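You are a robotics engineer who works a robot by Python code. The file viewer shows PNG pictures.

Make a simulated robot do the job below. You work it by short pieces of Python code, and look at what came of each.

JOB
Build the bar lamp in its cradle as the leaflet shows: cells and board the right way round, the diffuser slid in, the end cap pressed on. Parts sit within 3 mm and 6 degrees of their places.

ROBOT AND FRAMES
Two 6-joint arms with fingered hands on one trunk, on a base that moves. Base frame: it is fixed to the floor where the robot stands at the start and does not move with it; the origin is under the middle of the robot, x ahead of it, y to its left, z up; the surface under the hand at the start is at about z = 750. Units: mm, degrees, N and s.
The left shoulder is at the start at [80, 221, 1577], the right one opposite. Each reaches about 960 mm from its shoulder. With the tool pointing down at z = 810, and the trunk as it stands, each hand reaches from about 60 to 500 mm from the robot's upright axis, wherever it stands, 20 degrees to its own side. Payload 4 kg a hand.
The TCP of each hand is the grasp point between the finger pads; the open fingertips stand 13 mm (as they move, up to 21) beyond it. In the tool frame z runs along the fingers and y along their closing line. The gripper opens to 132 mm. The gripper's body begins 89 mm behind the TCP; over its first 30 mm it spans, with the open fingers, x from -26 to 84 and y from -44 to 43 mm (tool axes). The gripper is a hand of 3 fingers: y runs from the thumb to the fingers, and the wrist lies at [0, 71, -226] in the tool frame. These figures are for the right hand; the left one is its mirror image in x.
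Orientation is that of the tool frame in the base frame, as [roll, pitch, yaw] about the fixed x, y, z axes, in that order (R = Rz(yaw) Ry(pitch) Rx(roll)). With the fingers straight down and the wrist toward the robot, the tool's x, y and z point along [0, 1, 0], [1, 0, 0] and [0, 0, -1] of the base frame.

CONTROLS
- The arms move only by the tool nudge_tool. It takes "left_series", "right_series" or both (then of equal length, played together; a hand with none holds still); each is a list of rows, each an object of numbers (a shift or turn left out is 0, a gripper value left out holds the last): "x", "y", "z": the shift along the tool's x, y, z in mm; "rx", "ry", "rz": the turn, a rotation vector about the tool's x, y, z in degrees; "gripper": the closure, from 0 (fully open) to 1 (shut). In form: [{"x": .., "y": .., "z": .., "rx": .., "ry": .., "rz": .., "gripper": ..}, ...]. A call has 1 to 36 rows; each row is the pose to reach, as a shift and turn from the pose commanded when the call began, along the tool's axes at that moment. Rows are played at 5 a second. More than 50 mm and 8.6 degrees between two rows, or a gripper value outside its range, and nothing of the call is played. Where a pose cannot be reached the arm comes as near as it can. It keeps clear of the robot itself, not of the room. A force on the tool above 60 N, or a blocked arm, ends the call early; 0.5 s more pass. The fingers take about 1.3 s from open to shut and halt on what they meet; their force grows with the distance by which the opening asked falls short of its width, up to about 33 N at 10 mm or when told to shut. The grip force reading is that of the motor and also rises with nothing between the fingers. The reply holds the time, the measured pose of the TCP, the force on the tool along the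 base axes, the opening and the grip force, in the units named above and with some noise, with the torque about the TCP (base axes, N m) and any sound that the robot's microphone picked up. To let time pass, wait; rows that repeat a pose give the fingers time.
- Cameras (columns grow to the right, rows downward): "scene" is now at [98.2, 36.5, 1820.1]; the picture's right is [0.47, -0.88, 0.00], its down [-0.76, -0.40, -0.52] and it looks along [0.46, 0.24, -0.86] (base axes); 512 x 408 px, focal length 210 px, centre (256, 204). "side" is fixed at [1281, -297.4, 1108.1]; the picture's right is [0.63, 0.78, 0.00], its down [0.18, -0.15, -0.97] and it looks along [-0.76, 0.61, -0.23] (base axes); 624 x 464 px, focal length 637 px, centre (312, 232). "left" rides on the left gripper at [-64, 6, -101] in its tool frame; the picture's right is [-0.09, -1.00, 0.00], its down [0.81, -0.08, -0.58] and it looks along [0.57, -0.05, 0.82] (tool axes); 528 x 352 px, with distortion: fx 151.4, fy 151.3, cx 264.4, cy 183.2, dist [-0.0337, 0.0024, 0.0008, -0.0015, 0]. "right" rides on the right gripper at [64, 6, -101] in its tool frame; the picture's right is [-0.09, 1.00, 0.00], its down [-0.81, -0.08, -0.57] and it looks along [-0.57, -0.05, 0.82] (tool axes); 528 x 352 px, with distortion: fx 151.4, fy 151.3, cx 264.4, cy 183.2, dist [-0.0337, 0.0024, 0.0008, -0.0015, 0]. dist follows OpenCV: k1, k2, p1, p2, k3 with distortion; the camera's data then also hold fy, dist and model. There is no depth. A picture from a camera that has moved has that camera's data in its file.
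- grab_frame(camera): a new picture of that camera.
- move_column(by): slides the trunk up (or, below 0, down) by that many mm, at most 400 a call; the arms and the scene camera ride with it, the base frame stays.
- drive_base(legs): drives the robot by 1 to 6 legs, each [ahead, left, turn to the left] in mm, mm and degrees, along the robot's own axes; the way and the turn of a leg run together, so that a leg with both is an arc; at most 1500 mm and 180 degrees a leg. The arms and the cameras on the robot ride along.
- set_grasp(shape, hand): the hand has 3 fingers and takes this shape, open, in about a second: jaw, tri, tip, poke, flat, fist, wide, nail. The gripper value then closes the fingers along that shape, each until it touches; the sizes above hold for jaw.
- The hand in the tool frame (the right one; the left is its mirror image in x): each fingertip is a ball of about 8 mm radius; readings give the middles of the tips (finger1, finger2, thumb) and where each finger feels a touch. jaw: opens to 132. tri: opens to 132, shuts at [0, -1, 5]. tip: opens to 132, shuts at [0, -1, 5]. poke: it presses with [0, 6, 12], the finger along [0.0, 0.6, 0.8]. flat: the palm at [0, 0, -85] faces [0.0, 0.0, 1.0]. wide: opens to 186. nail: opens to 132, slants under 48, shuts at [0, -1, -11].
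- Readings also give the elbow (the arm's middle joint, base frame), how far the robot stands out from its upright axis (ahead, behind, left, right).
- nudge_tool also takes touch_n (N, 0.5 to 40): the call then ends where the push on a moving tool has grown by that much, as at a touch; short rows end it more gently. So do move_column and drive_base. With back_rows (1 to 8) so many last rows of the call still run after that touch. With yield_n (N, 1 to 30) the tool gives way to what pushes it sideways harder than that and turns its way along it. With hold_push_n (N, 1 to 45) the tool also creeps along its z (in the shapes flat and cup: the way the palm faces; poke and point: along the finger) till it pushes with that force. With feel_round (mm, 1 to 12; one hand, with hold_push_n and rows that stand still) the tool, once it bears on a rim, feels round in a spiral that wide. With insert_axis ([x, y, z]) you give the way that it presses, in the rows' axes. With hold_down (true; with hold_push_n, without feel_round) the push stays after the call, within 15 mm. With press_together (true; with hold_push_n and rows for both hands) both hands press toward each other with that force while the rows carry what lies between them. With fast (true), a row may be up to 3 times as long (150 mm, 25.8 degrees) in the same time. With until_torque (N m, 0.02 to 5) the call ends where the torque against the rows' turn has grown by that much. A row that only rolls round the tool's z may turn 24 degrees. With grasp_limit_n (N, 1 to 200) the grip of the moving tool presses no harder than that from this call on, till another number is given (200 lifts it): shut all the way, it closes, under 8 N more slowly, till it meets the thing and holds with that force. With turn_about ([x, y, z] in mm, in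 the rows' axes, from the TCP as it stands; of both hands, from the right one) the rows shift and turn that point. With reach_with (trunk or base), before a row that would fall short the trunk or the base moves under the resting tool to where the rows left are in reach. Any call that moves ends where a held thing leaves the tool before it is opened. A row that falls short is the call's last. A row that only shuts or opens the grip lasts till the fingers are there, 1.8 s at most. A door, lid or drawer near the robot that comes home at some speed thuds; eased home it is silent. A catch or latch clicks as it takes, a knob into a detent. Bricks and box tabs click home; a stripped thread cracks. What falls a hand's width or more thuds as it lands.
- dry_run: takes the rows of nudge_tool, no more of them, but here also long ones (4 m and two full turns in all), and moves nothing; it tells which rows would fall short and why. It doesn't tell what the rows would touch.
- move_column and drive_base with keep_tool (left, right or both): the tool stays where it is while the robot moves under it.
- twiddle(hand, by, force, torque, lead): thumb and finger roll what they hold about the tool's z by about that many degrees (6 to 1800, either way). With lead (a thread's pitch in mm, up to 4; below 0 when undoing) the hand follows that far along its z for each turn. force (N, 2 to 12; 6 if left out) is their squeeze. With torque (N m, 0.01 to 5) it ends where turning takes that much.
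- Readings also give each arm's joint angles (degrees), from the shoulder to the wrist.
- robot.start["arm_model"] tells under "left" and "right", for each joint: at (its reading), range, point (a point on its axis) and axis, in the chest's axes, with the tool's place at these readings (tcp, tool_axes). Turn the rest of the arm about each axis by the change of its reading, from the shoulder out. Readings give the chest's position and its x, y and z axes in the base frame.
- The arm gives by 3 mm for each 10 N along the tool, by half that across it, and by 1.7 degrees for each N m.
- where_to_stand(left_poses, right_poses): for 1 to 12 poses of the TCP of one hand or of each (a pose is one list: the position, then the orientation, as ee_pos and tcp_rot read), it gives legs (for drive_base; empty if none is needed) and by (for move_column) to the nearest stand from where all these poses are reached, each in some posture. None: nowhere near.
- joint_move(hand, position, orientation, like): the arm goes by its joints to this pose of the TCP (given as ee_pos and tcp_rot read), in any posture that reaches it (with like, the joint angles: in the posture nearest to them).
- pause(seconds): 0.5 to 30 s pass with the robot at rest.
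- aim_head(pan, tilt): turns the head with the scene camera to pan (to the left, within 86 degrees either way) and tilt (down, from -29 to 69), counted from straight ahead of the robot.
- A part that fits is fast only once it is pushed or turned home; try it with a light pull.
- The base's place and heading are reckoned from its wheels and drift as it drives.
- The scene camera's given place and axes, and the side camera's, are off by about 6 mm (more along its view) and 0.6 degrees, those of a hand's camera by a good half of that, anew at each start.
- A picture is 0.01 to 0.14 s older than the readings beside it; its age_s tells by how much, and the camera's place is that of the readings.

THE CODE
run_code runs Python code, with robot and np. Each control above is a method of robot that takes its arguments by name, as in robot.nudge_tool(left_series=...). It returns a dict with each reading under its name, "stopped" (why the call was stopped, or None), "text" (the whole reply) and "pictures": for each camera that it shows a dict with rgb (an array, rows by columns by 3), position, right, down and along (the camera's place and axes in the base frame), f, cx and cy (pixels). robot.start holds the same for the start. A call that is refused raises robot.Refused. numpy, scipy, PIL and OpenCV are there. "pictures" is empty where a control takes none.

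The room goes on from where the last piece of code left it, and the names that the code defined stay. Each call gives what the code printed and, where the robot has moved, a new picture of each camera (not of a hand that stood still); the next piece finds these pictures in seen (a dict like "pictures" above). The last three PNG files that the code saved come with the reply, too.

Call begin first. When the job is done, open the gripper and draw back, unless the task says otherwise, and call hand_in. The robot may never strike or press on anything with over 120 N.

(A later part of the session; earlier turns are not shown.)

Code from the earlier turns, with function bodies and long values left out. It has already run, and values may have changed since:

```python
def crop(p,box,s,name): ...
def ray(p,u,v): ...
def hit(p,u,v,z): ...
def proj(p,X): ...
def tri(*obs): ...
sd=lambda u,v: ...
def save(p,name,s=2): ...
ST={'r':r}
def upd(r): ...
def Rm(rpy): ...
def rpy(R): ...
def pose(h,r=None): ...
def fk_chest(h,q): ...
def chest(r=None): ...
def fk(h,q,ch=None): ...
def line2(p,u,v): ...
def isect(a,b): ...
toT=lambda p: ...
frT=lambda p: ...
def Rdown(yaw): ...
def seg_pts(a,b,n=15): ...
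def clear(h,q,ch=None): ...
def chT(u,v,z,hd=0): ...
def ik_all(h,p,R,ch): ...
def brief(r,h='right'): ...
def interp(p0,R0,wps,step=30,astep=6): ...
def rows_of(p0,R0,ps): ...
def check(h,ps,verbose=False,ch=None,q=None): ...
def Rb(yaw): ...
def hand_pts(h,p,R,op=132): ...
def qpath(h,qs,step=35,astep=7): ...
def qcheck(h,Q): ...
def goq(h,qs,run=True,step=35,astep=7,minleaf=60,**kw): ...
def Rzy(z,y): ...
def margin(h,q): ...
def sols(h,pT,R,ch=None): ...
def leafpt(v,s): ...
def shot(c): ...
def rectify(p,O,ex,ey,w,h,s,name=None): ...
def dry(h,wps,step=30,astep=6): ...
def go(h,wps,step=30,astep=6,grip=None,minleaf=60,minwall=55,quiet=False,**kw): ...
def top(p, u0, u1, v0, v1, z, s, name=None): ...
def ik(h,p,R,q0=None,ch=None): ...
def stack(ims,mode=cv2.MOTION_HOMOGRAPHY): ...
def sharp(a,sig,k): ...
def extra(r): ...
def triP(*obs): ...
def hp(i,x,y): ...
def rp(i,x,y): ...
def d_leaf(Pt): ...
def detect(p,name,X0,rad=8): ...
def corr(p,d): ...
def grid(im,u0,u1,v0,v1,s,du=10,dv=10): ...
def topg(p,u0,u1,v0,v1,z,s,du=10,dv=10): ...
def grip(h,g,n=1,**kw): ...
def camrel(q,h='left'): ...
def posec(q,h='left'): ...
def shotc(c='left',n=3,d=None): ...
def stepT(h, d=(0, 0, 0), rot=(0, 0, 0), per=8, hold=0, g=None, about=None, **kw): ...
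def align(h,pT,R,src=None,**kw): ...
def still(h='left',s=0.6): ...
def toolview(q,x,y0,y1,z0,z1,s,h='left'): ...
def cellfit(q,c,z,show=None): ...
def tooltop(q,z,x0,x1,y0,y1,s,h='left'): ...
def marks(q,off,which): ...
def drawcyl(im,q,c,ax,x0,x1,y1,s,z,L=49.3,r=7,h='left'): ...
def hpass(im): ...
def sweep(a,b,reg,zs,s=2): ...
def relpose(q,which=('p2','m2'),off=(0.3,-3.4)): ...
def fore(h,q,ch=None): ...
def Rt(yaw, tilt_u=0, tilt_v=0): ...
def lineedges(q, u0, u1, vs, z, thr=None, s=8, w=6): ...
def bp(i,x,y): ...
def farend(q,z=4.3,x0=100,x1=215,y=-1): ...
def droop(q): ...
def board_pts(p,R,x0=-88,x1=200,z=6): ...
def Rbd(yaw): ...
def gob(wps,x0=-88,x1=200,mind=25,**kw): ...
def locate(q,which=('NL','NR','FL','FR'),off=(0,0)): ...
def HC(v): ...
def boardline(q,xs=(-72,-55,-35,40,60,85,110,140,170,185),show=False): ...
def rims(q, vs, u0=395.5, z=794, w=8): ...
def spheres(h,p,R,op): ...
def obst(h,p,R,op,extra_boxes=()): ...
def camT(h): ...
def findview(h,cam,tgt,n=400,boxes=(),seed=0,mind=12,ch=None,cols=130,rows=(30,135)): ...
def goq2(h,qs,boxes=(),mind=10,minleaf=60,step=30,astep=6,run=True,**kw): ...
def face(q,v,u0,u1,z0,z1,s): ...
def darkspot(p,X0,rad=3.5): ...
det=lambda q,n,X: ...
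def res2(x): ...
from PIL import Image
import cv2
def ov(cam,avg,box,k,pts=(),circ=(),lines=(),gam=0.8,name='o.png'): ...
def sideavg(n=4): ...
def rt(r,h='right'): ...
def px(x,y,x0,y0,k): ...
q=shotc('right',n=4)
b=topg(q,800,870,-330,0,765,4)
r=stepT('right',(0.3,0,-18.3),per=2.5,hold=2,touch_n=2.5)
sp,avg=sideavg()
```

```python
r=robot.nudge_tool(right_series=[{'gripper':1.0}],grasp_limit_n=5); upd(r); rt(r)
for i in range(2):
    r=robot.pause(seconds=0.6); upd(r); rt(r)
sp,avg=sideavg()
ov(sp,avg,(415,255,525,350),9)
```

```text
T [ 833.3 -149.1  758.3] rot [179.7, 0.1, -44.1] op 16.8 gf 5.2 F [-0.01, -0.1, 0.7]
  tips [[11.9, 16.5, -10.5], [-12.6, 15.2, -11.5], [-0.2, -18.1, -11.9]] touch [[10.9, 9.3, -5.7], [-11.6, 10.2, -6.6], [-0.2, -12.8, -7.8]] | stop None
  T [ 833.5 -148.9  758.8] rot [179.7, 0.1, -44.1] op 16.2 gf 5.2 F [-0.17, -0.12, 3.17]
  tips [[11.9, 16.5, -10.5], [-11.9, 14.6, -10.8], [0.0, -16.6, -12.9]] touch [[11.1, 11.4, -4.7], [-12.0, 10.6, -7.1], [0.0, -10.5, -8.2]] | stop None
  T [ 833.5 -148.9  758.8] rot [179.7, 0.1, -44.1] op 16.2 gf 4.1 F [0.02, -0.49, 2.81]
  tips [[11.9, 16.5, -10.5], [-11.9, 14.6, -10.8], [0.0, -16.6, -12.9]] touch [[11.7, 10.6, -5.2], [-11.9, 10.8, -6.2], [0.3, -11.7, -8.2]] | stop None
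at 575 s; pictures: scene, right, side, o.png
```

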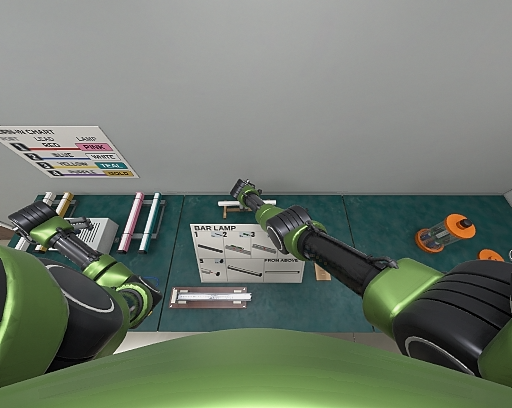

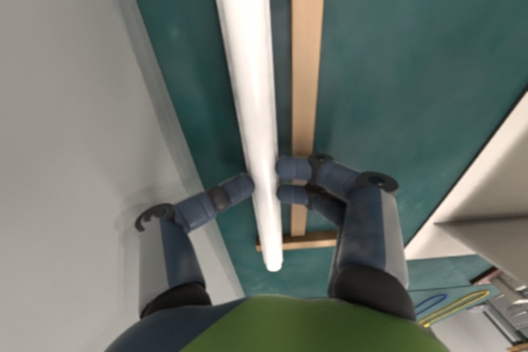

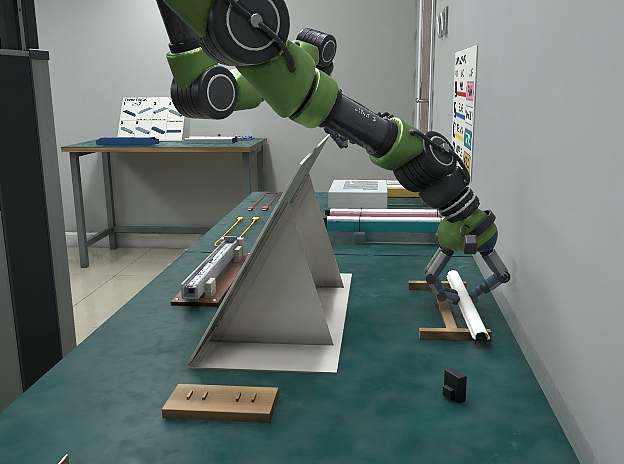

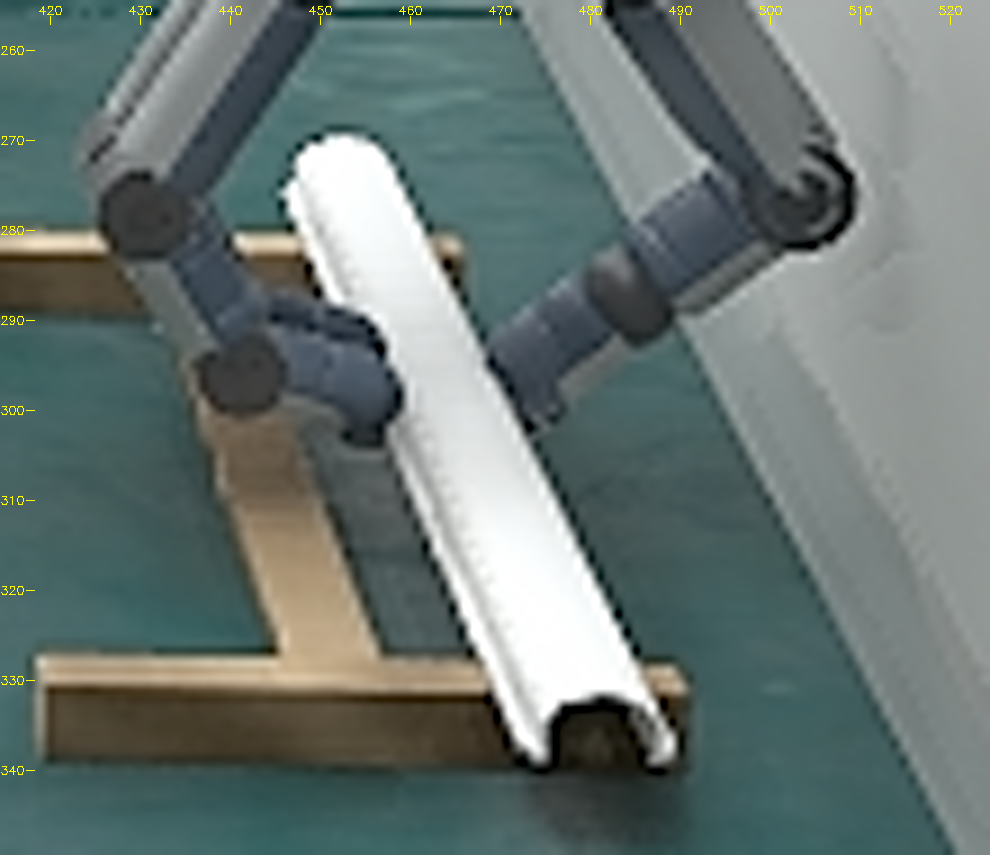

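```python
REF_R=shotc('right',n=5); REF_pose=pose('right')
r=stepT('right',(0,0,4),per=0.8,hold=2); rt(r)
r=stepT('right',(0,0,8),per=1.5,hold=3); rt(r)
sp,avg=sideavg()
ov(sp,avg,(415,245,525,350),9)
q=shotc('right',n=3)
a=np.hstack([REF_R['rgb'][:290,190:350],q['rgb'][:290,190:350]])
Image.fromarray(a).resize((1280,1160),Image.LANCZOS).save('r.png')
```

```text
> left_mean force: [-0.37, 0.13, 0.1]
  > right_mean force: [-0.1, -0.27, -0.23]
  > right_touch: [[10.5, 10.2, -4.8], [-11.9, 10.9, -5.4], [-0.2, -9.8, -8.7]]
  T [ 833.5 -150.7  761.7] rot [179.7, 0.1, -44.1] op 14.8 gf 4.4 F [-0.1, -0.27, -0.23]
  tips [[12.0, 14.7, -11.5], [-11.9, 14.6, -10.8], [0.4, -15.8, -12.2]] touch [[10.5, 10.2, -4.8], [-11.9, 10.9, -5.4], [-0.2, -9.8, -8.7]] | stop None
  > left_mean force: [-0.46, -0.01, 0.08]
  > right_mean force: [0.12, -0.01, -0.34]
  > right_touch: [[11.4, 10.1, -5.1], [-12.2, 11.0, -5.2], [-0.1, -9.7, -9.0]]
  T [ 832.8 -149.5  772. ] rot [179.7, 0.1, -44.1] op 14.8 gf 4.8 F [0.12, -0.01, -0.34]
  tips [[12.0, 14.7, -11.5], [-11.9, 14.6, -10.8], [0.4, -15.8, -12.2]] touch [[11.4, 10.1, -5.1], [-12.2, 11.0, -5.2], [-0.1, -9.7, -9.0]] | stop None
at 580 s; pictures: scene, right, side, o.png, r.png
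```

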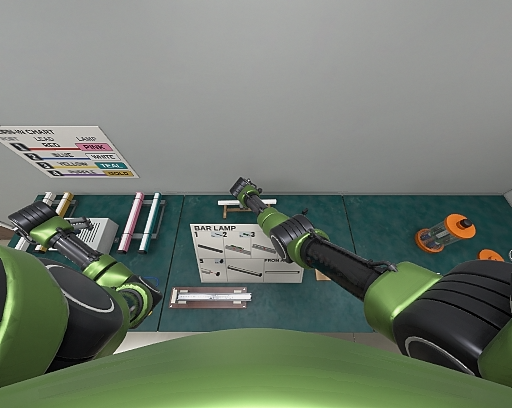

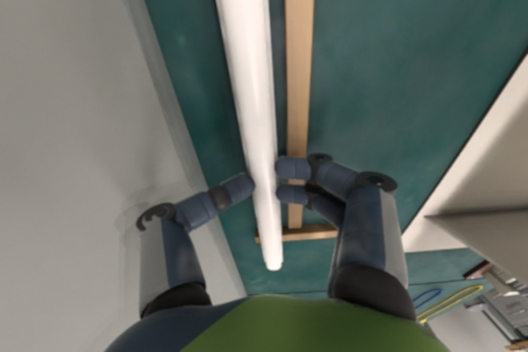

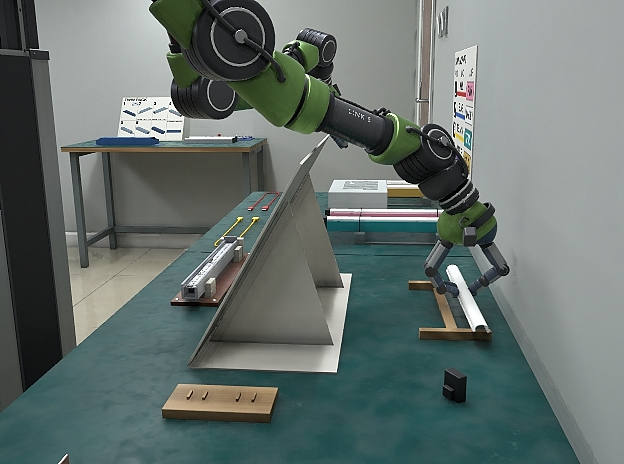

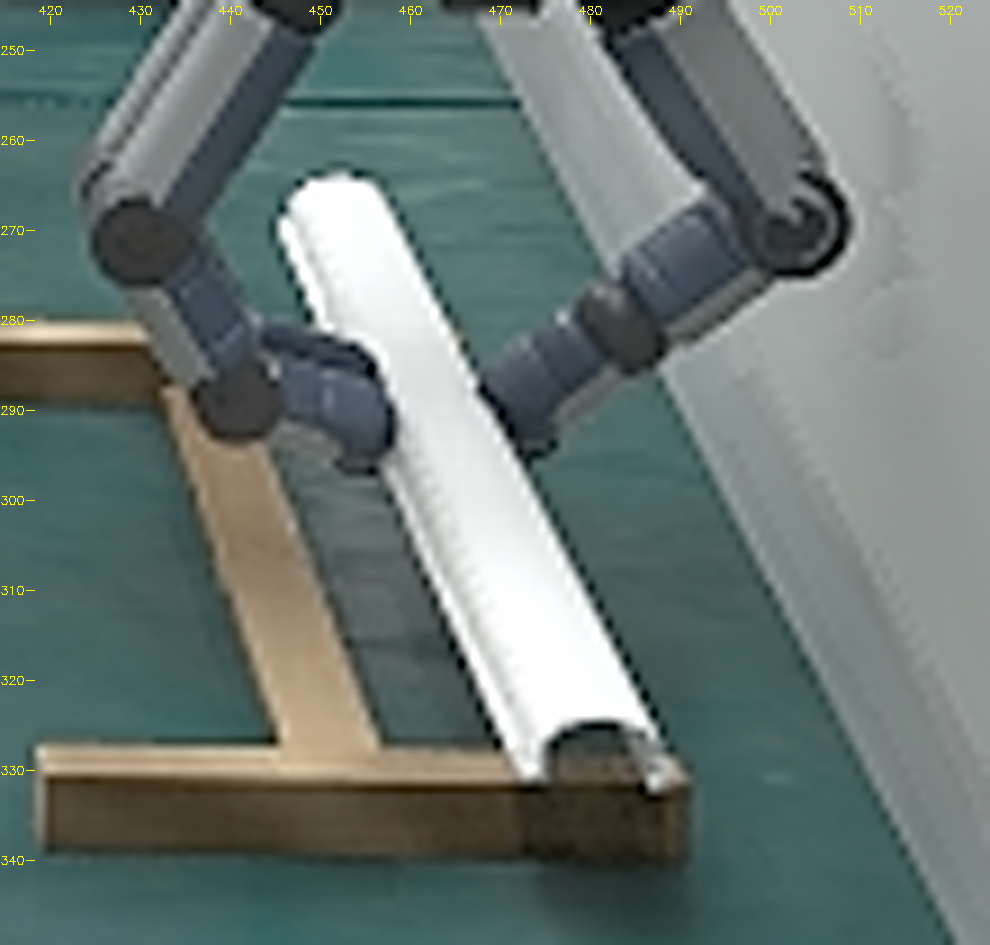

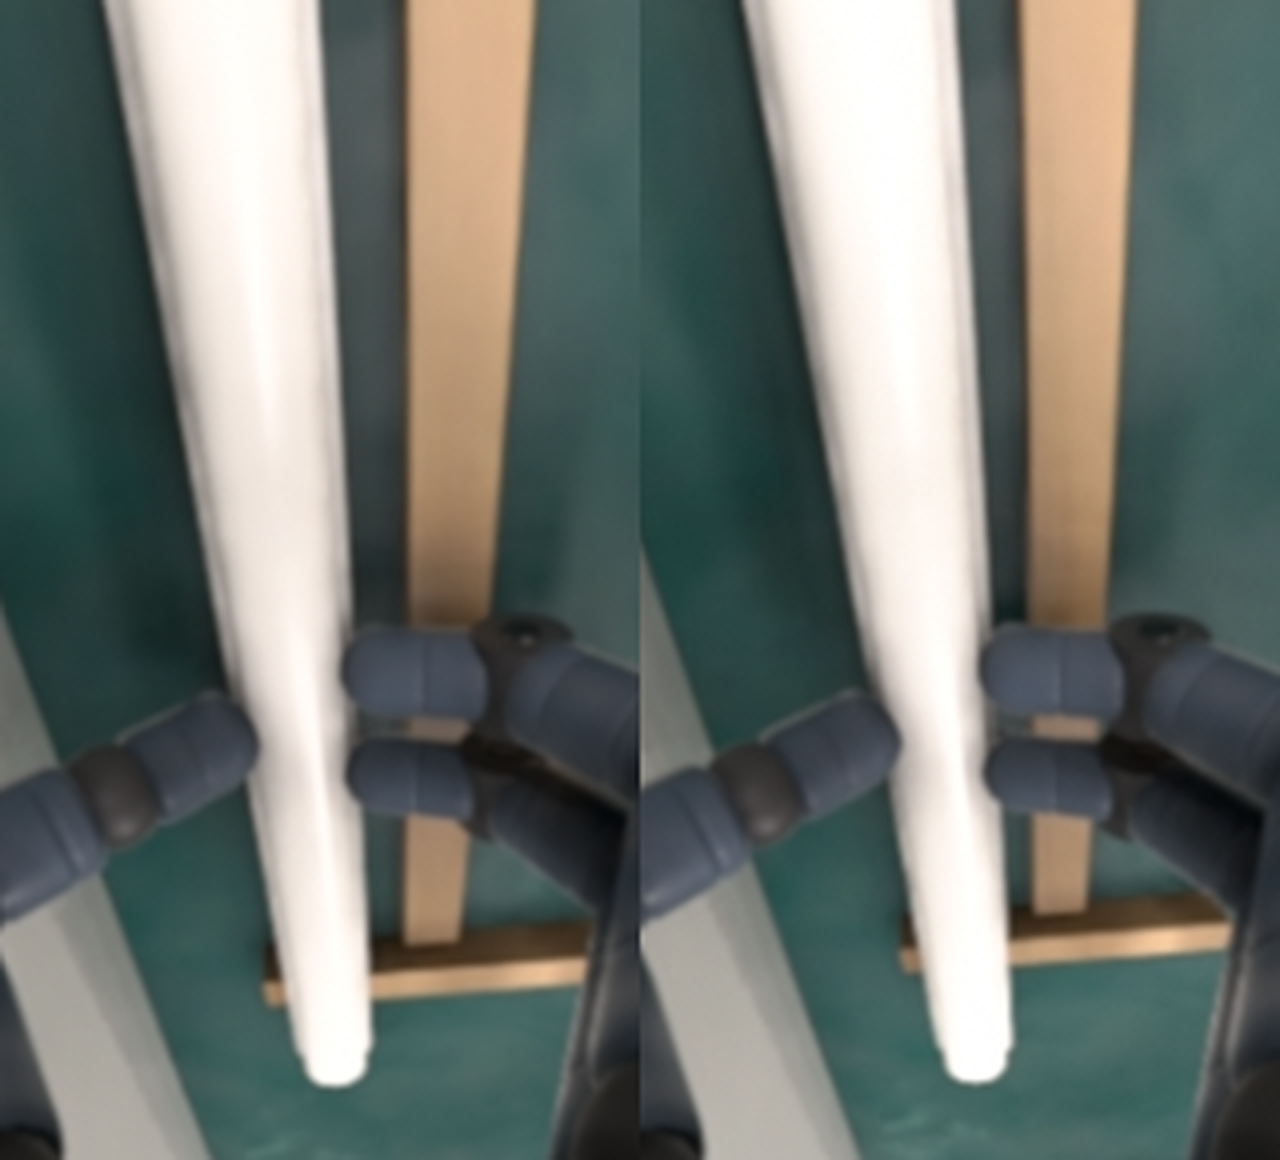

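```python
a0=avg.copy()
for i in range(3):
    r=robot.pause(seconds=5); upd(r); rt(r)
sp,avg=sideavg()
ims=[cv2.resize(x[255:345,435:500].astype(np.float32),None,fx=9,fy=9,interpolation=cv2.INTER_CUBIC) for x in (a0,avg)]
Image.fromarray(np.clip(np.hstack(ims),0,255).astype(np.uint8)).save('o.png')
```

```text
T [ 832.8 -149.5  772. ] rot [179.7, 0.1, -44.1] op 14.8 gf 4.5 F [-0.08, 0.04, -0.06]
  tips [[12.0, 14.7, -11.5], [-11.9, 14.6, -10.8], [0.4, -15.8, -12.2]] touch [[10.0, 10.0, -5.2], [-12.5, 11.0, -5.3], [0.2, -10.0, -9.5]] | stop None
  T [ 832.8 -149.5  772. ] rot [179.7, 0.1, -44.1] op 13.7 gf 5.3 F [-0.03, 0.01, -0.18]
  tips [[12.0, 14.7, -11.5], [-12.6, 15.2, -10.2], [0.4, -15.8, -12.2]] touch [[8.6, 10.0, -3.5], [-12.8, 10.0, -4.3], [0.4, -10.2, -8.8]] | stop None
  T [ 832.8 -149.5  772. ] rot [179.7, 0.1, -44.1] op 13.7 gf 4.2 F [0.0, -0.06, -0.19]
  tips [[12.0, 14.7, -11.5], [-12.6, 15.2, -10.2], [0.4, -15.8, -12.2]] touch [[9.8, 9.6, -4.5], [-13.5, 10.2, -4.5], [-0.3, -9.5, -9.0]] | stop None
at 595 s; pictures: scene, side, o.png
```

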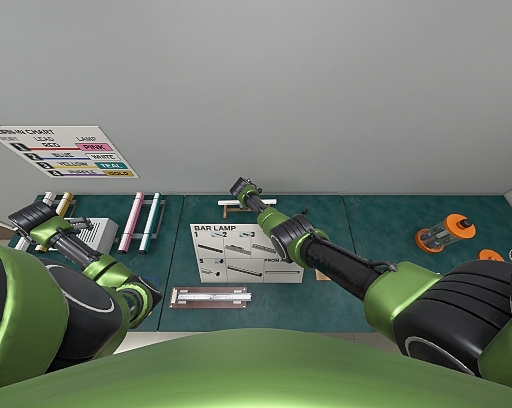

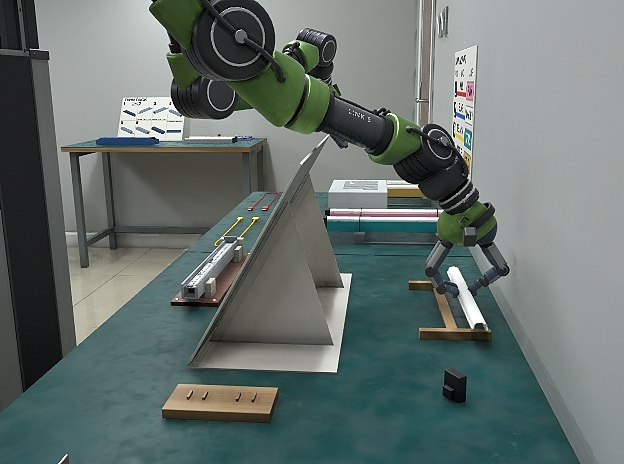

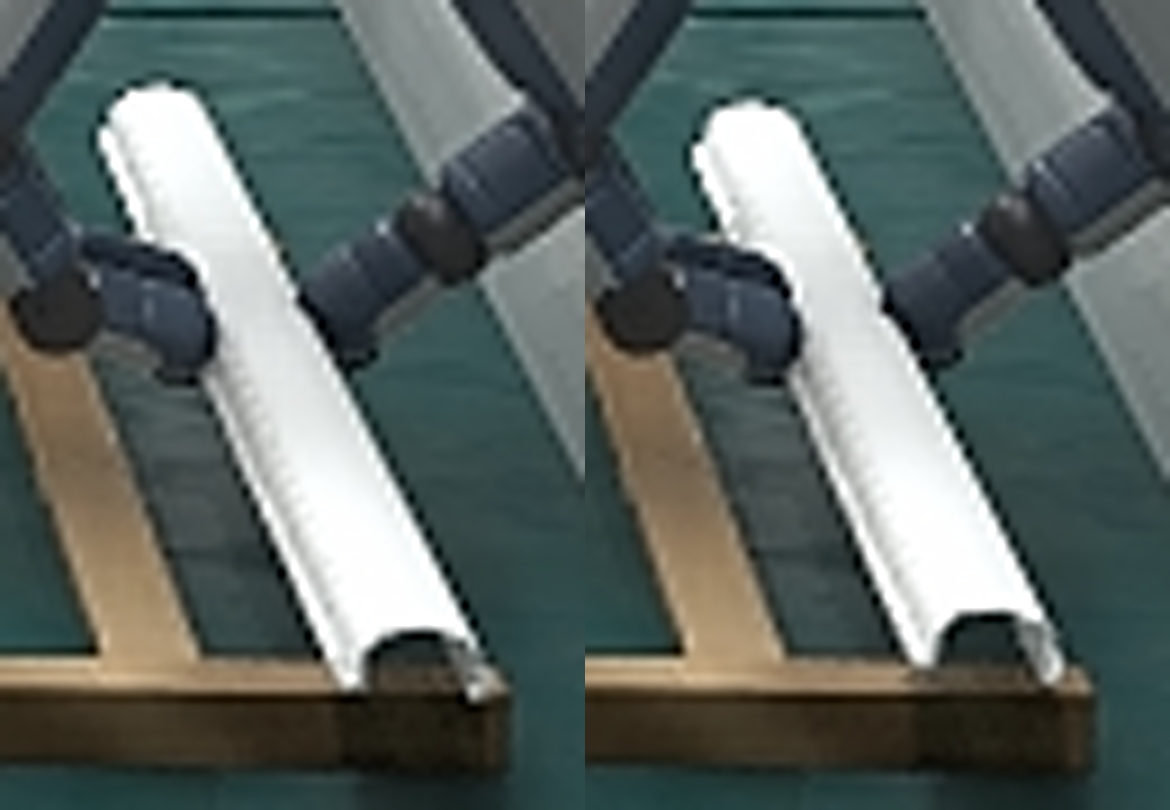

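```python
fr=[avg.copy()]
for i in range(3):
    r=robot.pause(seconds=13); upd(r); rt(r)
    sp,avg=sideavg(3); fr.append(avg.copy())
ims=[cv2.resize(x[255:345,440:495].astype(np.float32),None,fx=7,fy=7,interpolation=cv2.INTER_CUBIC) for x in fr]
Image.fromarray(np.clip(np.hstack(ims),0,255).astype(np.uint8)).save('o.png')
```

```text
T [ 832.8 -149.5  772. ] rot [179.7, 0.1, -44.1] op 14.2 gf 4.7 F [-0.04, -0.05, -0.11]
  tips [[12.0, 14.7, -11.5], [-11.9, 14.9, -11.2], [0.4, -15.8, -12.2]] touch [[9.6, 10.3, -5.5], [-13.1, 10.2, -5.3], [-0.1, -10.0, -8.7]] | stop None
  T [ 832.8 -149.5  772. ] rot [179.7, 0.1, -44.1] op 14.2 gf 4.9 F [0.03, -0.02, -0.17]
  tips [[12.0, 14.7, -11.5], [-11.9, 14.9, -11.2], [0.4, -15.8, -12.2]] touch [[9.8, 9.8, -4.3], [-13.0, 9.9, -3.9], [0.2, -10.0, -9.6]] | stop None
  T [ 832.8 -149.5  772. ] rot [179.7, 0.1, -44.1] op 14.2 gf 4.1 F [0.04, 0.02, -0.16]
  tips [[12.0, 14.7, -11.5], [-11.9, 14.9, -11.2], [0.4, -15.8, -12.2]] touch [[9.7, 9.5, -4.2], [-13.3, 10.1, -3.3], [0.4, -10.3, -8.8]] | stop None
at 634 s; pictures: scene, side, o.png
```

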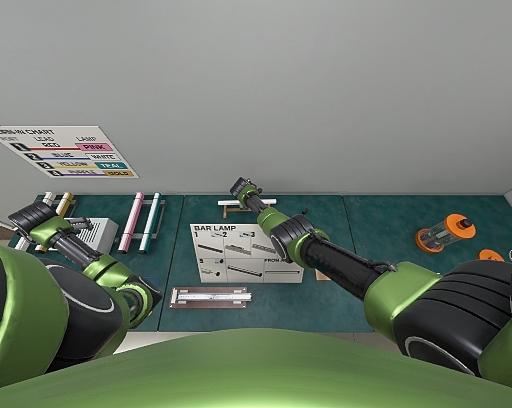

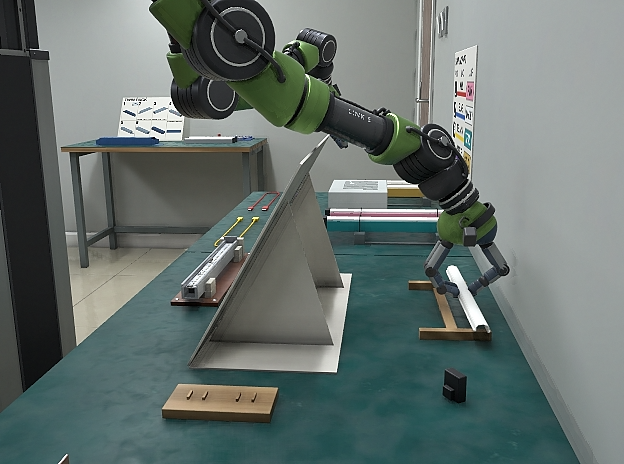

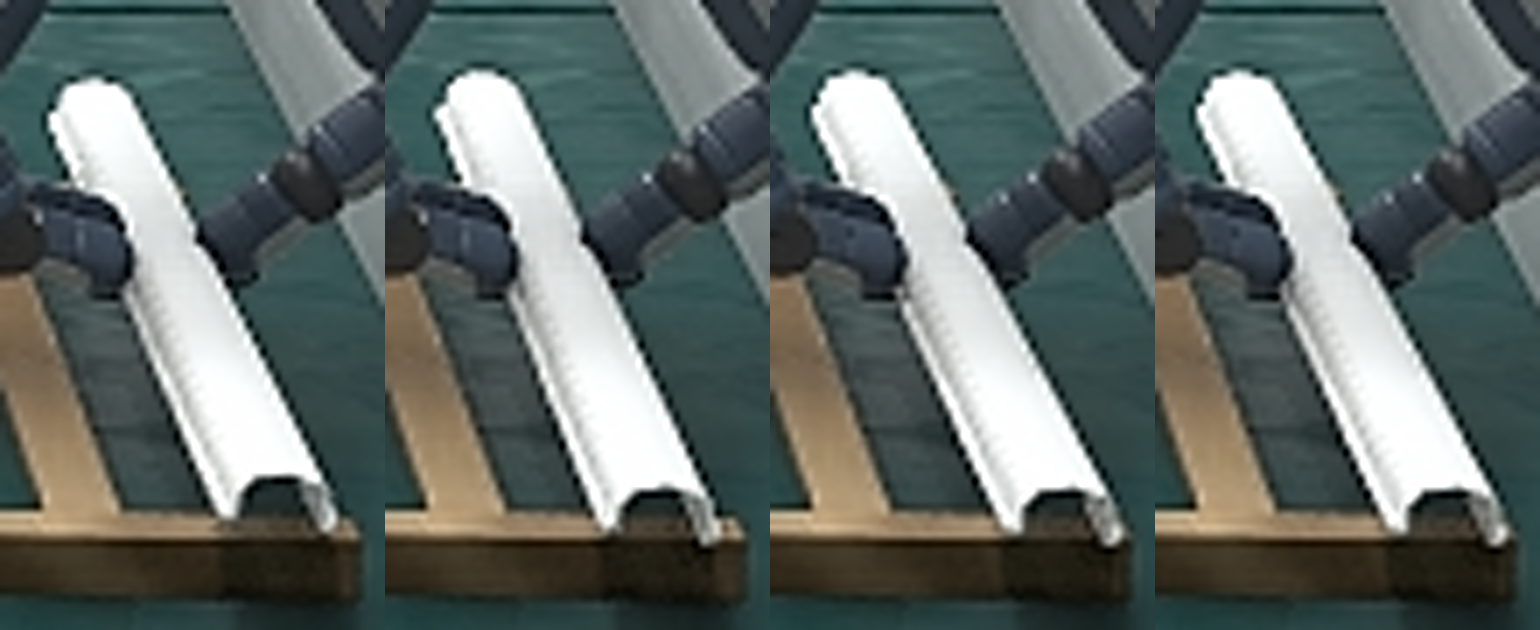

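```python
def tiptrack(im):
    g=im[:,:,0].astype(float)
    # dome end row (centre columns) and edges
    def edge(p,up):
        d=np.gradient(p); d=d if up else -d
        i=int(np.argmax(d)); lo=max(i-2,0); w=np.clip(d[lo:i+3],0,None)
        return (w*np.arange(lo,lo+len(w))).sum()/w.sum()
    row=255+edge(g[255:285,272:277].mean(1),False)
    pr=g[int(row)-12:int(row)-8,255:295].mean(0)
    c1=255+edge(pr,True); c2=255+edge(pr,False)
    pr=g[4:10,200:285].mean(0); pr=np.minimum(pr,150)
    t1=200+edge(pr[:35],True); t2=255+edge(pr[55:78],False)
    return row,(c1+c2)/2,c2-c1,(t1+t2)/2,t2-t1
def track(n,dt=0.5):
    out=[]
    for i in range(n):
        r=robot.pause(seconds=dt); 
        f=robot.grab_frame(camera='right'); f=f['pictures']['right'] if 'pictures' in f else f
        out.append((r['time_s'],r['right_grip_force'],r['right_opening'])+tiptrack(f['rgb']))
    upd(r); rt(r)
    out=np.array(out); print(np.round(out,2)); print('std',np.round(out.std(0),2)); return out
o=track(12)
```

```text
T [ 832.8 -149.5  772. ] rot [179.7, 0.1, -44.1] op 14.2 gf 4.4 F [-0.12, 0.11, -0.01]
  tips [[12.0, 14.7, -11.5], [-11.9, 14.9, -11.2], [0.4, -15.8, -12.2]] touch [[9.6, 9.8, -3.1], [-11.8, 10.0, -3.5], [0.4, -10.5, -9.1]] | stop None
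[[634.1    5.2   14.2  269.02 273.39  18.25 241.3   52.61]
 [634.6    4.8   14.2  269.1  273.46  18.38 241.3   52.77]
 [635.1    5.3   14.2  268.92 273.28  18.33 241.31  52.44]
 [635.6    4.8   14.2  269.04 273.43  18.2  241.3   52.66]
 [636.2    5.2   14.2  268.98 273.36  18.52 241.3   52.54]
 [636.7    4.6   14.2  269.02 273.4   18.23 241.29  52.6 ]
 [637.2    5.2   14.2  268.89 273.25  18.29 241.3   52.37]
 [637.7    5.4   14.2  269.06 273.46  18.33 241.3   52.68]
 [638.2    4.8   14.2  268.9  273.25  18.31 241.3   52.36]
 [638.7    5.3   14.2  268.99 273.32  18.42 241.3   52.56]
 [639.2    5.1   14.2  269.12 273.62  18.12 241.3   52.77]
 [639.7    4.4   14.2  268.98 273.36  18.53 241.28  52.53]]
std [1.76 0.3  0.   0.07 0.1  0.12 0.01 0.13]
at 640 s; pictures: scene, side
```

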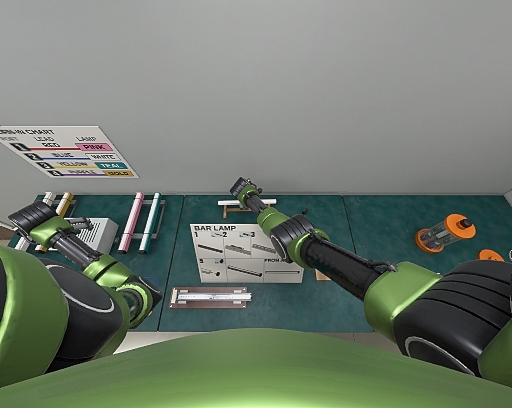

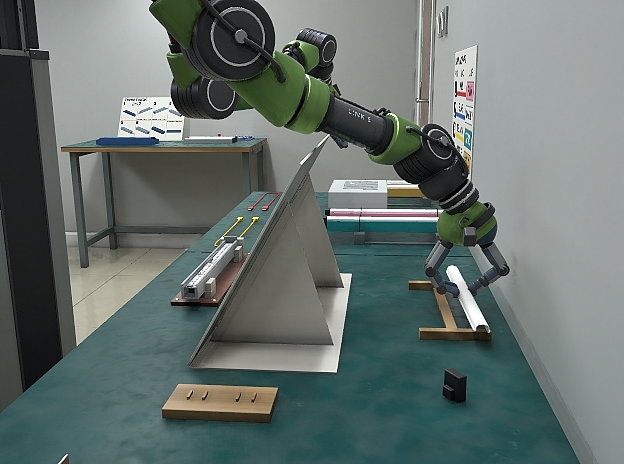

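```python
r=robot.move_column(by=60); upd(r); rt(r)
print(r['chest position'], r['trunk travel left (down, up)'])
p,R=pose('right'); pT=toT(p); RD=R.copy()
r=go('right',[(frT([815,-150,pT[2]+10]),RD)],step=8,minleaf=60,minwall=40); rt(r)
r=robot.move_column(by=70); upd(r); rt(r)
print(r['chest position'], r['trunk travel left (down, up)'], fore('right',r['right_joint angles']))
print(tiptrack(shot('right')['rgb']))
```

```text
T [ 832.2 -150.5  829.9] rot [179.7, 0.1, -44.1] op 14.2 gf 5.4 F [0.3, 0.6, -0.6]
  tips [[12.0, 14.7, -11.5], [-11.9, 14.9, -11.2], [0.4, -15.8, -12.2]] touch [[9.8, 9.3, -3.8], [-13.5, 9.9, -3.8], [0.7, -10.7, -9.4]] | stop None
[295.3, 4.7, 1507.2] [-761.0, 79.0]
{'err': 0.0, 'leaf': 106, 'wall': 108, 'dq': 4, 'q': [-32.0, 30.0, 0.0, 43.0, -29.0, -41.0, -133.0], 'hleaf': 161, 'hu': 873}
right T [ 816.5 -148.7  841.7] rpyT [179.7   0.1 -89.1] F [-0.57 -0.14 -1.3 ] op 14.2 gf 4.8 q [-31.6, 28.9, 0.0, 45.7, -28.3, -42.5, -134.0] stop None
  > right_touch: [[10.5, 9.2, -4.0], [-13.0, 10.1, -4.4], [-0.2, -10.0, -9.2]]
  T [ 816.5 -148.7  841.7] rot [179.7, 0.1, -44.1] op 14.2 gf 4.8 F [-0.3, -0.5, -1.3]
  tips [[12.0, 14.7, -11.5], [-11.9, 14.9, -11.2], [0.4, -15.8, -12.2]] touch [[10.5, 9.2, -4.0], [-13.0, 10.1, -4.4], [-0.2, -10.0, -9.2]] | stop None
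  T [ 816.6 -150.1  910.9] rot [179.7, 0.1, -44.1] op 14.2 gf 5.3 F [0.1, 0.1, 0.1]
  tips [[12.0, 14.7, -11.5], [-11.9, 14.9, -11.2], [0.4, -15.8, -12.2]] touch [[10.0, 11.1, -2.6], [-12.4, 9.7, -5.2], [-0.8, -10.2, -9.0]] | stop None
[295.7, 4.9, 1576.5] [-831.0, 9.0] (169, 87)
(np.float64(268.7063851181498), np.float64(273.3037790212253), np.float64(18.544777773392298), np.float64(240.88919376429612), np.float64(52.544756576211284))
at 644 s; pictures: scene, right, left, side
```

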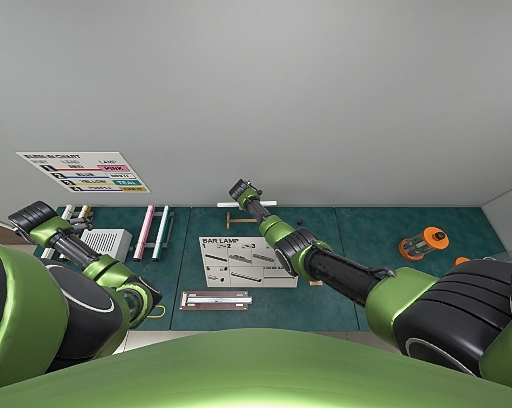

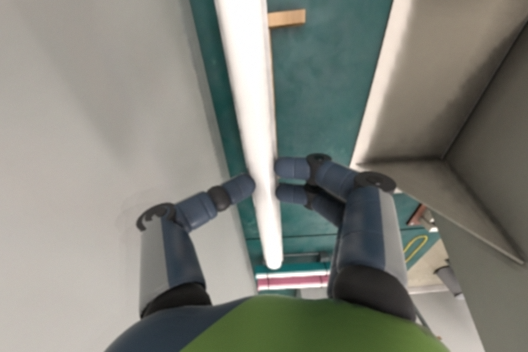

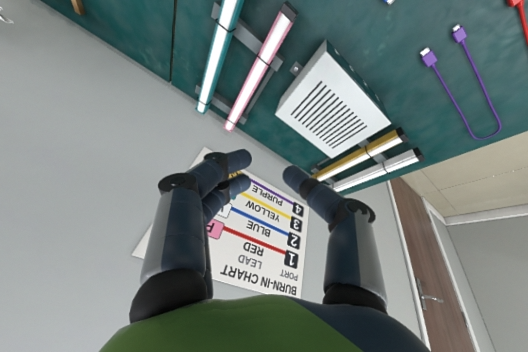

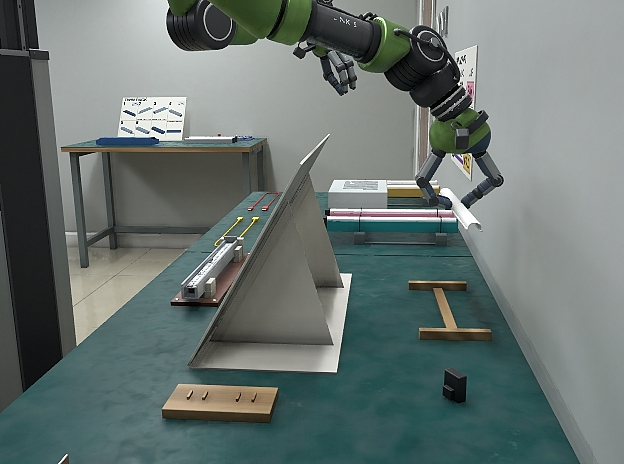

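```python
import time
t0=time.time()
RH=[((325,-425,750),(465,-290,1050)),((380,-480,780),(410,-180,805))]  # right hand + diffuser
res={}
for bu in (-30,40):
  for bv in (-260,-350,-440):
    for cz in (1380,1480,1576):
        ch=chT(bu,bv,cz)
        ok=[];qq=None
        for v in (-480,-330,-200):
            s=sols('right',[395,v,790],Rt(180.5,0),ch)
            s=[x for x in s if x[3]>20 and x[1]>-20]
            ok.append(None if not s else (int(margin('right',s[0])),int(clear('right',s[0],ch)[0])))
            if s and v==-330: qq=s[0]
        f=findview('left',np.array([305,-200,812.]),(383,-186,791),n=150,boxes=RH,ch=ch,cols=170,rows=(20,135))
        res[(bu,bv,cz)]=f
        print(bu,bv,cz,ok,None if qq is None else np.round(qq),len(f), (np.round(f[0][1]),round(f[0][4])) if f else '')
print(time.time()-t0)
```

```text
-30 -260 1380 [None, (23, 177), (40, 177)] [ -29.  -11.    0.  109.  -20.  -63. -149.] 1 (array([-58., -13.,   0.,  90., -83., -98.,   5.]), 32)
-30 -260 1480 [None, (31, 177), (50, 177)] [ -29.   -9.    0.   90.  -24.  -48. -141.] 5 (array([-55., -10.,   0.,  71., -76., -87.,  30.]), 34)
-30 -260 1576 [None, (44, 177), (47, 177)] [ -29.   -3.    0.   66.  -35.  -32. -128.] 6 (array([-49.,  -1.,   0.,  44., -72., -67.,  52.]), 19)
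-30 -350 1380 [(12, 196), (35, 177), (43, 177)] [ -41.   -3.    0.  101.  -27.  -68. -136.] 0 
-30 -350 1480 [(17, 196), (45, 177), (53, 177)] [ -41.   -1.    0.   82.  -31.  -53. -127.] 1 (array([ -47.,  -13.,    0.,   66.,   88.,   92., -153.]), 31)
-30 -350 1576 [(27, 196), (54, 177), None] [ -41.    6.    0.   56.  -43.  -38. -111.] 8 (array([-22.,  -9.,   0.,  43.,  56.,  47., -91.]), 30)
-30 -440 1380 [(28, 196), (43, 177), (44, 177)] [ -50.    7.    0.   89.  -31.  -71. -127.] 0 
-30 -440 1480 [(36, 196), (55, 177), (31, 177)] [ -50.   10.    0.   70.  -36.  -57. -116.] 0 
-30 -440 1576 [(50, 196), (33, 177), None] [-50.  20.   0.  36. -50. -39. -95.] 8 (array([ 16., -10.,   0.,  44.,   3.,  37., -63.]), 30)
40 -260 1380 [None, (30, 177), (40, 177)] [ -36.  -20.    0.  116.  -25.  -64. -140.] 0 
40 -260 1480 [None, (40, 177), (53, 177)] [ -36.  -18.    0.   98.  -29.  -50. -131.] 2 (array([ -70.,  -14.,    0.,   75.,  112.,   99., -145.]), 34)
40 -260 1576 [None, (54, 177), (53, 177)] [ -36.  -11.    0.   75.  -39.  -36. -118.] 7 (array([-67.,  -7.,   0.,  42.,  97.,  72., -98.]), 30)
40 -350 1380 [None, (38, 177), (37, 177)] [ -50.  -10.    0.  108.  -31.  -72. -128.] 0 
40 -350 1480 [None, (53, 177), (45, 177)] [ -50.   -9.    0.   90.  -35.  -58. -118.] 0 
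40 -350 1576 [(38, 196), (57, 177), (36, 177)] [ -50.   -2.    0.   66.  -44.  -44. -104.] 4 (array([-51., -12.,   0.,  38.,  74.,  73., -90.]), 38)
40 -440 1380 [(33, 196), (38, 177), (38, 177)] [ -58.    1.    0.   97.  -34.  -76. -121.] 0 
40 -440 1480 [(45, 196), (48, 177), (40, 177)] [ -58.    3.    0.   78.  -38.  -63. -110.] 0 
40 -440 1576 [(57, 196), (48, 177), None] [-58.  11.   0.  50. -47. -48. -94.] 3 (array([ 33., -14.,   0.,  39., -18.,  57., -58.]), 38)
49.14842367172241
at 644 s; pictures: none, as the robot has not moved
```

```python
r=go('right',[(frT([800,-150,1075]),RD)],step=15,minleaf=60,minwall=40); rt(r)
print(tiptrack(shot('right')['rgb']), r['right_joint angles'])
if r['stopped'] is None and r['right_opening']>10:
    r=robot.drive_base(legs=[[-240,0,0]]); upd(r); rt(r)
    print(toT(np.r_[r['robot x, y, heading'][:2],0]), r['robot x, y, heading'])
```

```text
{'err': 0.0, 'leaf': 177, 'wall': 120, 'dq': 5, 'q': [-32.0, 23.0, 0.0, 82.0, -20.0, -71.0, -148.0], 'hleaf': 159, 'hu': 862}
right T [ 797.26 -148.7  1076.8 ] rpyT [179.7   0.1 -89.1] F [ 0.21 -0.07 -0.5 ] op 13.3 gf 5.3 q [-32.7, 22.7, 0.0, 83.3, -20.4, -71.8, -148.1] stop None
  > right_touch: [[10.0, 9.4, -3.3], [-12.7, 10.1, -4.1], [-0.6, -9.7, -9.2]]
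  T [ 797.3 -148.7 1076.8] rot [179.7, 0.1, -44.1] op 13.3 gf 5.3 F [0.2, 0.1, -0.5]
  tips [[12.0, 14.7, -11.5], [-11.9, 14.9, -11.2], [0.4, -15.8, -12.2]] touch [[10.0, 9.4, -3.3], [-12.7, 10.1, -4.1], [-0.6, -9.7, -9.2]] | stop None
(np.float64(268.9425287356322), np.float64(273.51518972405654), np.float64(18.499172790692853), np.float64(240.71301491372543), np.float64(51.3832314735414)) [-32.7, 22.7, 0.0, 83.3, -20.4, -71.8, -148.1]
  T [ 556.  -145.7 1076.2] rot [179.7, 0.0, -44.0] op 13.4 gf 5.5 F [-1.0, 0.3, -0.2]
  tips [[12.0, 14.7, -11.5], [-12.1, 14.9, -9.3], [0.4, -15.8, -12.2]] touch [[9.4, 10.1, -3.5], [-13.4, 9.6, -4.3], [0.0, -10.1, -9.1]] | stop None
[ -35.21 -208.74    0.  ] [122.7, -172.5, 45.0]
at 649 s; pictures: scene, right, left, side
```

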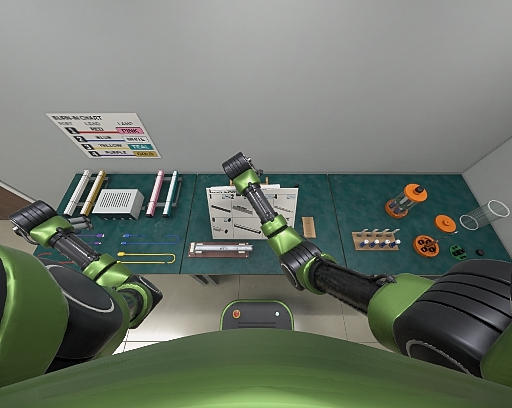

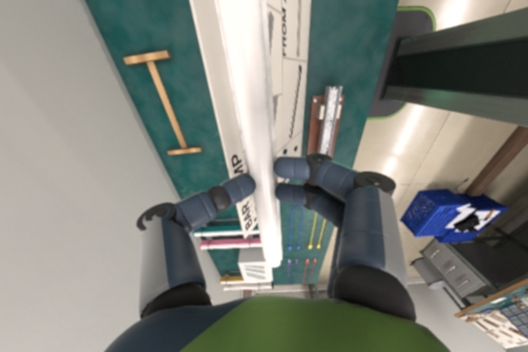

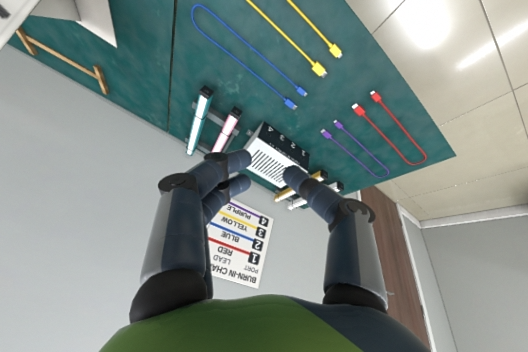

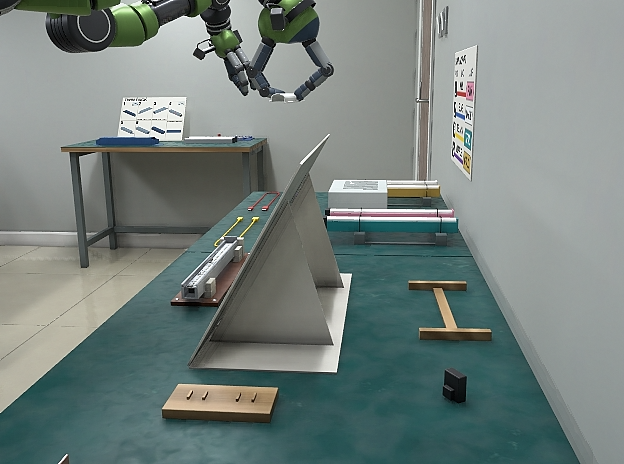

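```python
r=go('right',[(frT([420,-220,1070]),RD),(frT([395,-240,860]),RD)],step=20,minleaf=60,minwall=40); rt(r)
print(tiptrack(shot('right')['rgb']), r['right_joint angles'])
if r['stopped'] is None and r['right_opening']>10:
    r=robot.drive_base(legs=[[0,-120,0]]); upd(r); rt(r)
    print(toT(np.r_[r['robot x, y, heading'][:2],0]), r['robot x, y, heading'],r['chest position'])
```

```text
{'err': 0.0, 'leaf': 211, 'wall': 396, 'dq': 4, 'q': [-34.0, -4.0, 0.0, 81.0, -29.0, -46.0, -133.0], 'hleaf': 64, 'hu': 586}
right T [ 394.78 -241.62  859.7 ] rpyT [179.7   0.  -89. ] F [ 0.64  0.21 -0.1 ] op 12.6 gf 5.0 q [-33.9, -4.3, 0.0, 81.3, -28.8, -45.7, -132.7] stop None
  > right_touch: [[9.0, 8.7, -4.0], [-13.3, 8.9, -4.3], [0.4, -9.8, -9.7]]
  T [ 394.8 -241.6  859.7] rot [179.7, 0.0, -44.0] op 12.6 gf 5.0 F [0.3, 0.6, -0.1]
  tips [[12.0, 14.7, -11.5], [-11.7, 13.6, -10.0], [0.4, -15.1, -10.5]] touch [[9.0, 8.7, -4.0], [-13.3, 8.9, -4.3], [0.4, -9.8, -9.7]] | stop None
(np.float64(274.91615289765724), np.float64(271.750648050741), np.float64(14.784998314761651), np.float64(242.20730553947112), np.float64(52.729762594093785)) [-33.9, -4.3, 0.0, 81.3, -28.8, -45.7, -132.7]
  T [ 395.1 -360.3  860.3] rot [179.8, 0.0, -44.1] op 12.5 gf 4.7 F [0.2, -0.2, 0.2]
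  tips [[12.0, 14.7, -11.5], [-11.7, 13.6, -10.0], [-0.6, -15.7, -12.1]] touch [[9.3, 9.4, -4.5], [-12.6, 11.2, -4.0], [0.2, -10.1, -8.5]] | stop None
[ -34.72 -326.19    0.  ] [206.1, -255.2, 44.4] [206.5, -251.7, 1576.6]
at 656 s; pictures: scene, right, left, side
```

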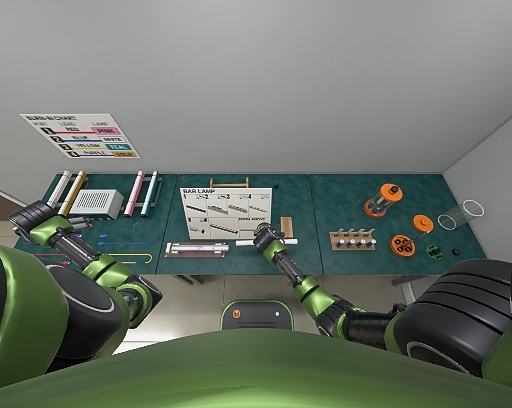

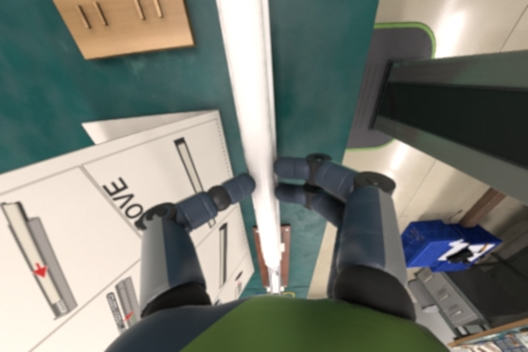

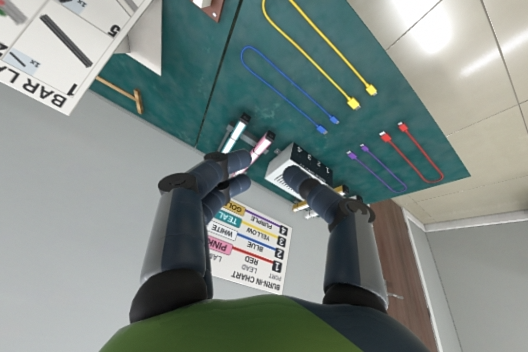

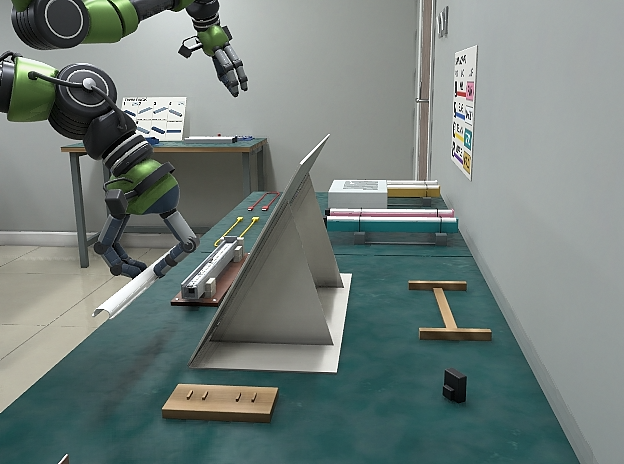

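```python
p,R=pose('right')
r=go('right',[(frT([395,-362,788]),R)],step=12,minleaf=60,minwall=40); rt(r)
print(r['right_joint angles'],r['chest position'])
sp,avg=sideavg(4)
ov(sp,avg,(90,260,230,400),7)
q=shotc('right',n=3)
Image.fromarray(q['rgb'][130:300,200:350]).resize((900,1020),Image.LANCZOS).save('r.png')
```

```text
{'err': 0.0, 'leaf': 176, 'wall': 540, 'dq': 3, 'q': [-34.0, 2.0, 0.0, 61.0, -38.0, -34.0, -121.0], 'hleaf': 45, 'hu': 442}
right T [ 394.64 -363.1   786.8 ] rpyT [179.8   0.1 -89.1] F [-0.64  0.21 -1.  ] op 12.7 gf 5.1 q [-33.7, 1.3, 0.0, 61.5, -38.2, -33.6, -120.6] stop None
  > right_touch: [[8.6, 10.0, -4.2], [-13.2, 10.0, -3.5], [-0.2, -9.7, -9.0]]
  T [ 394.6 -363.1  786.8] rot [179.8, 0.1, -44.1] op 12.7 gf 5.1 F [-0.6, -0.3, -1.0]
  tips [[12.0, 14.7, -11.5], [-11.7, 13.6, -10.0], [-0.6, -15.7, -12.1]] touch [[8.6, 10.0, -4.2], [-13.2, 10.0, -3.5], [-0.2, -9.7, -9.0]] | stop None
[-33.7, 1.3, 0.0, 61.5, -38.2, -33.6, -120.6] [208.6, -254.2, 1576.2]
at 658 s; pictures: scene, right, side, o.png, r.png
```

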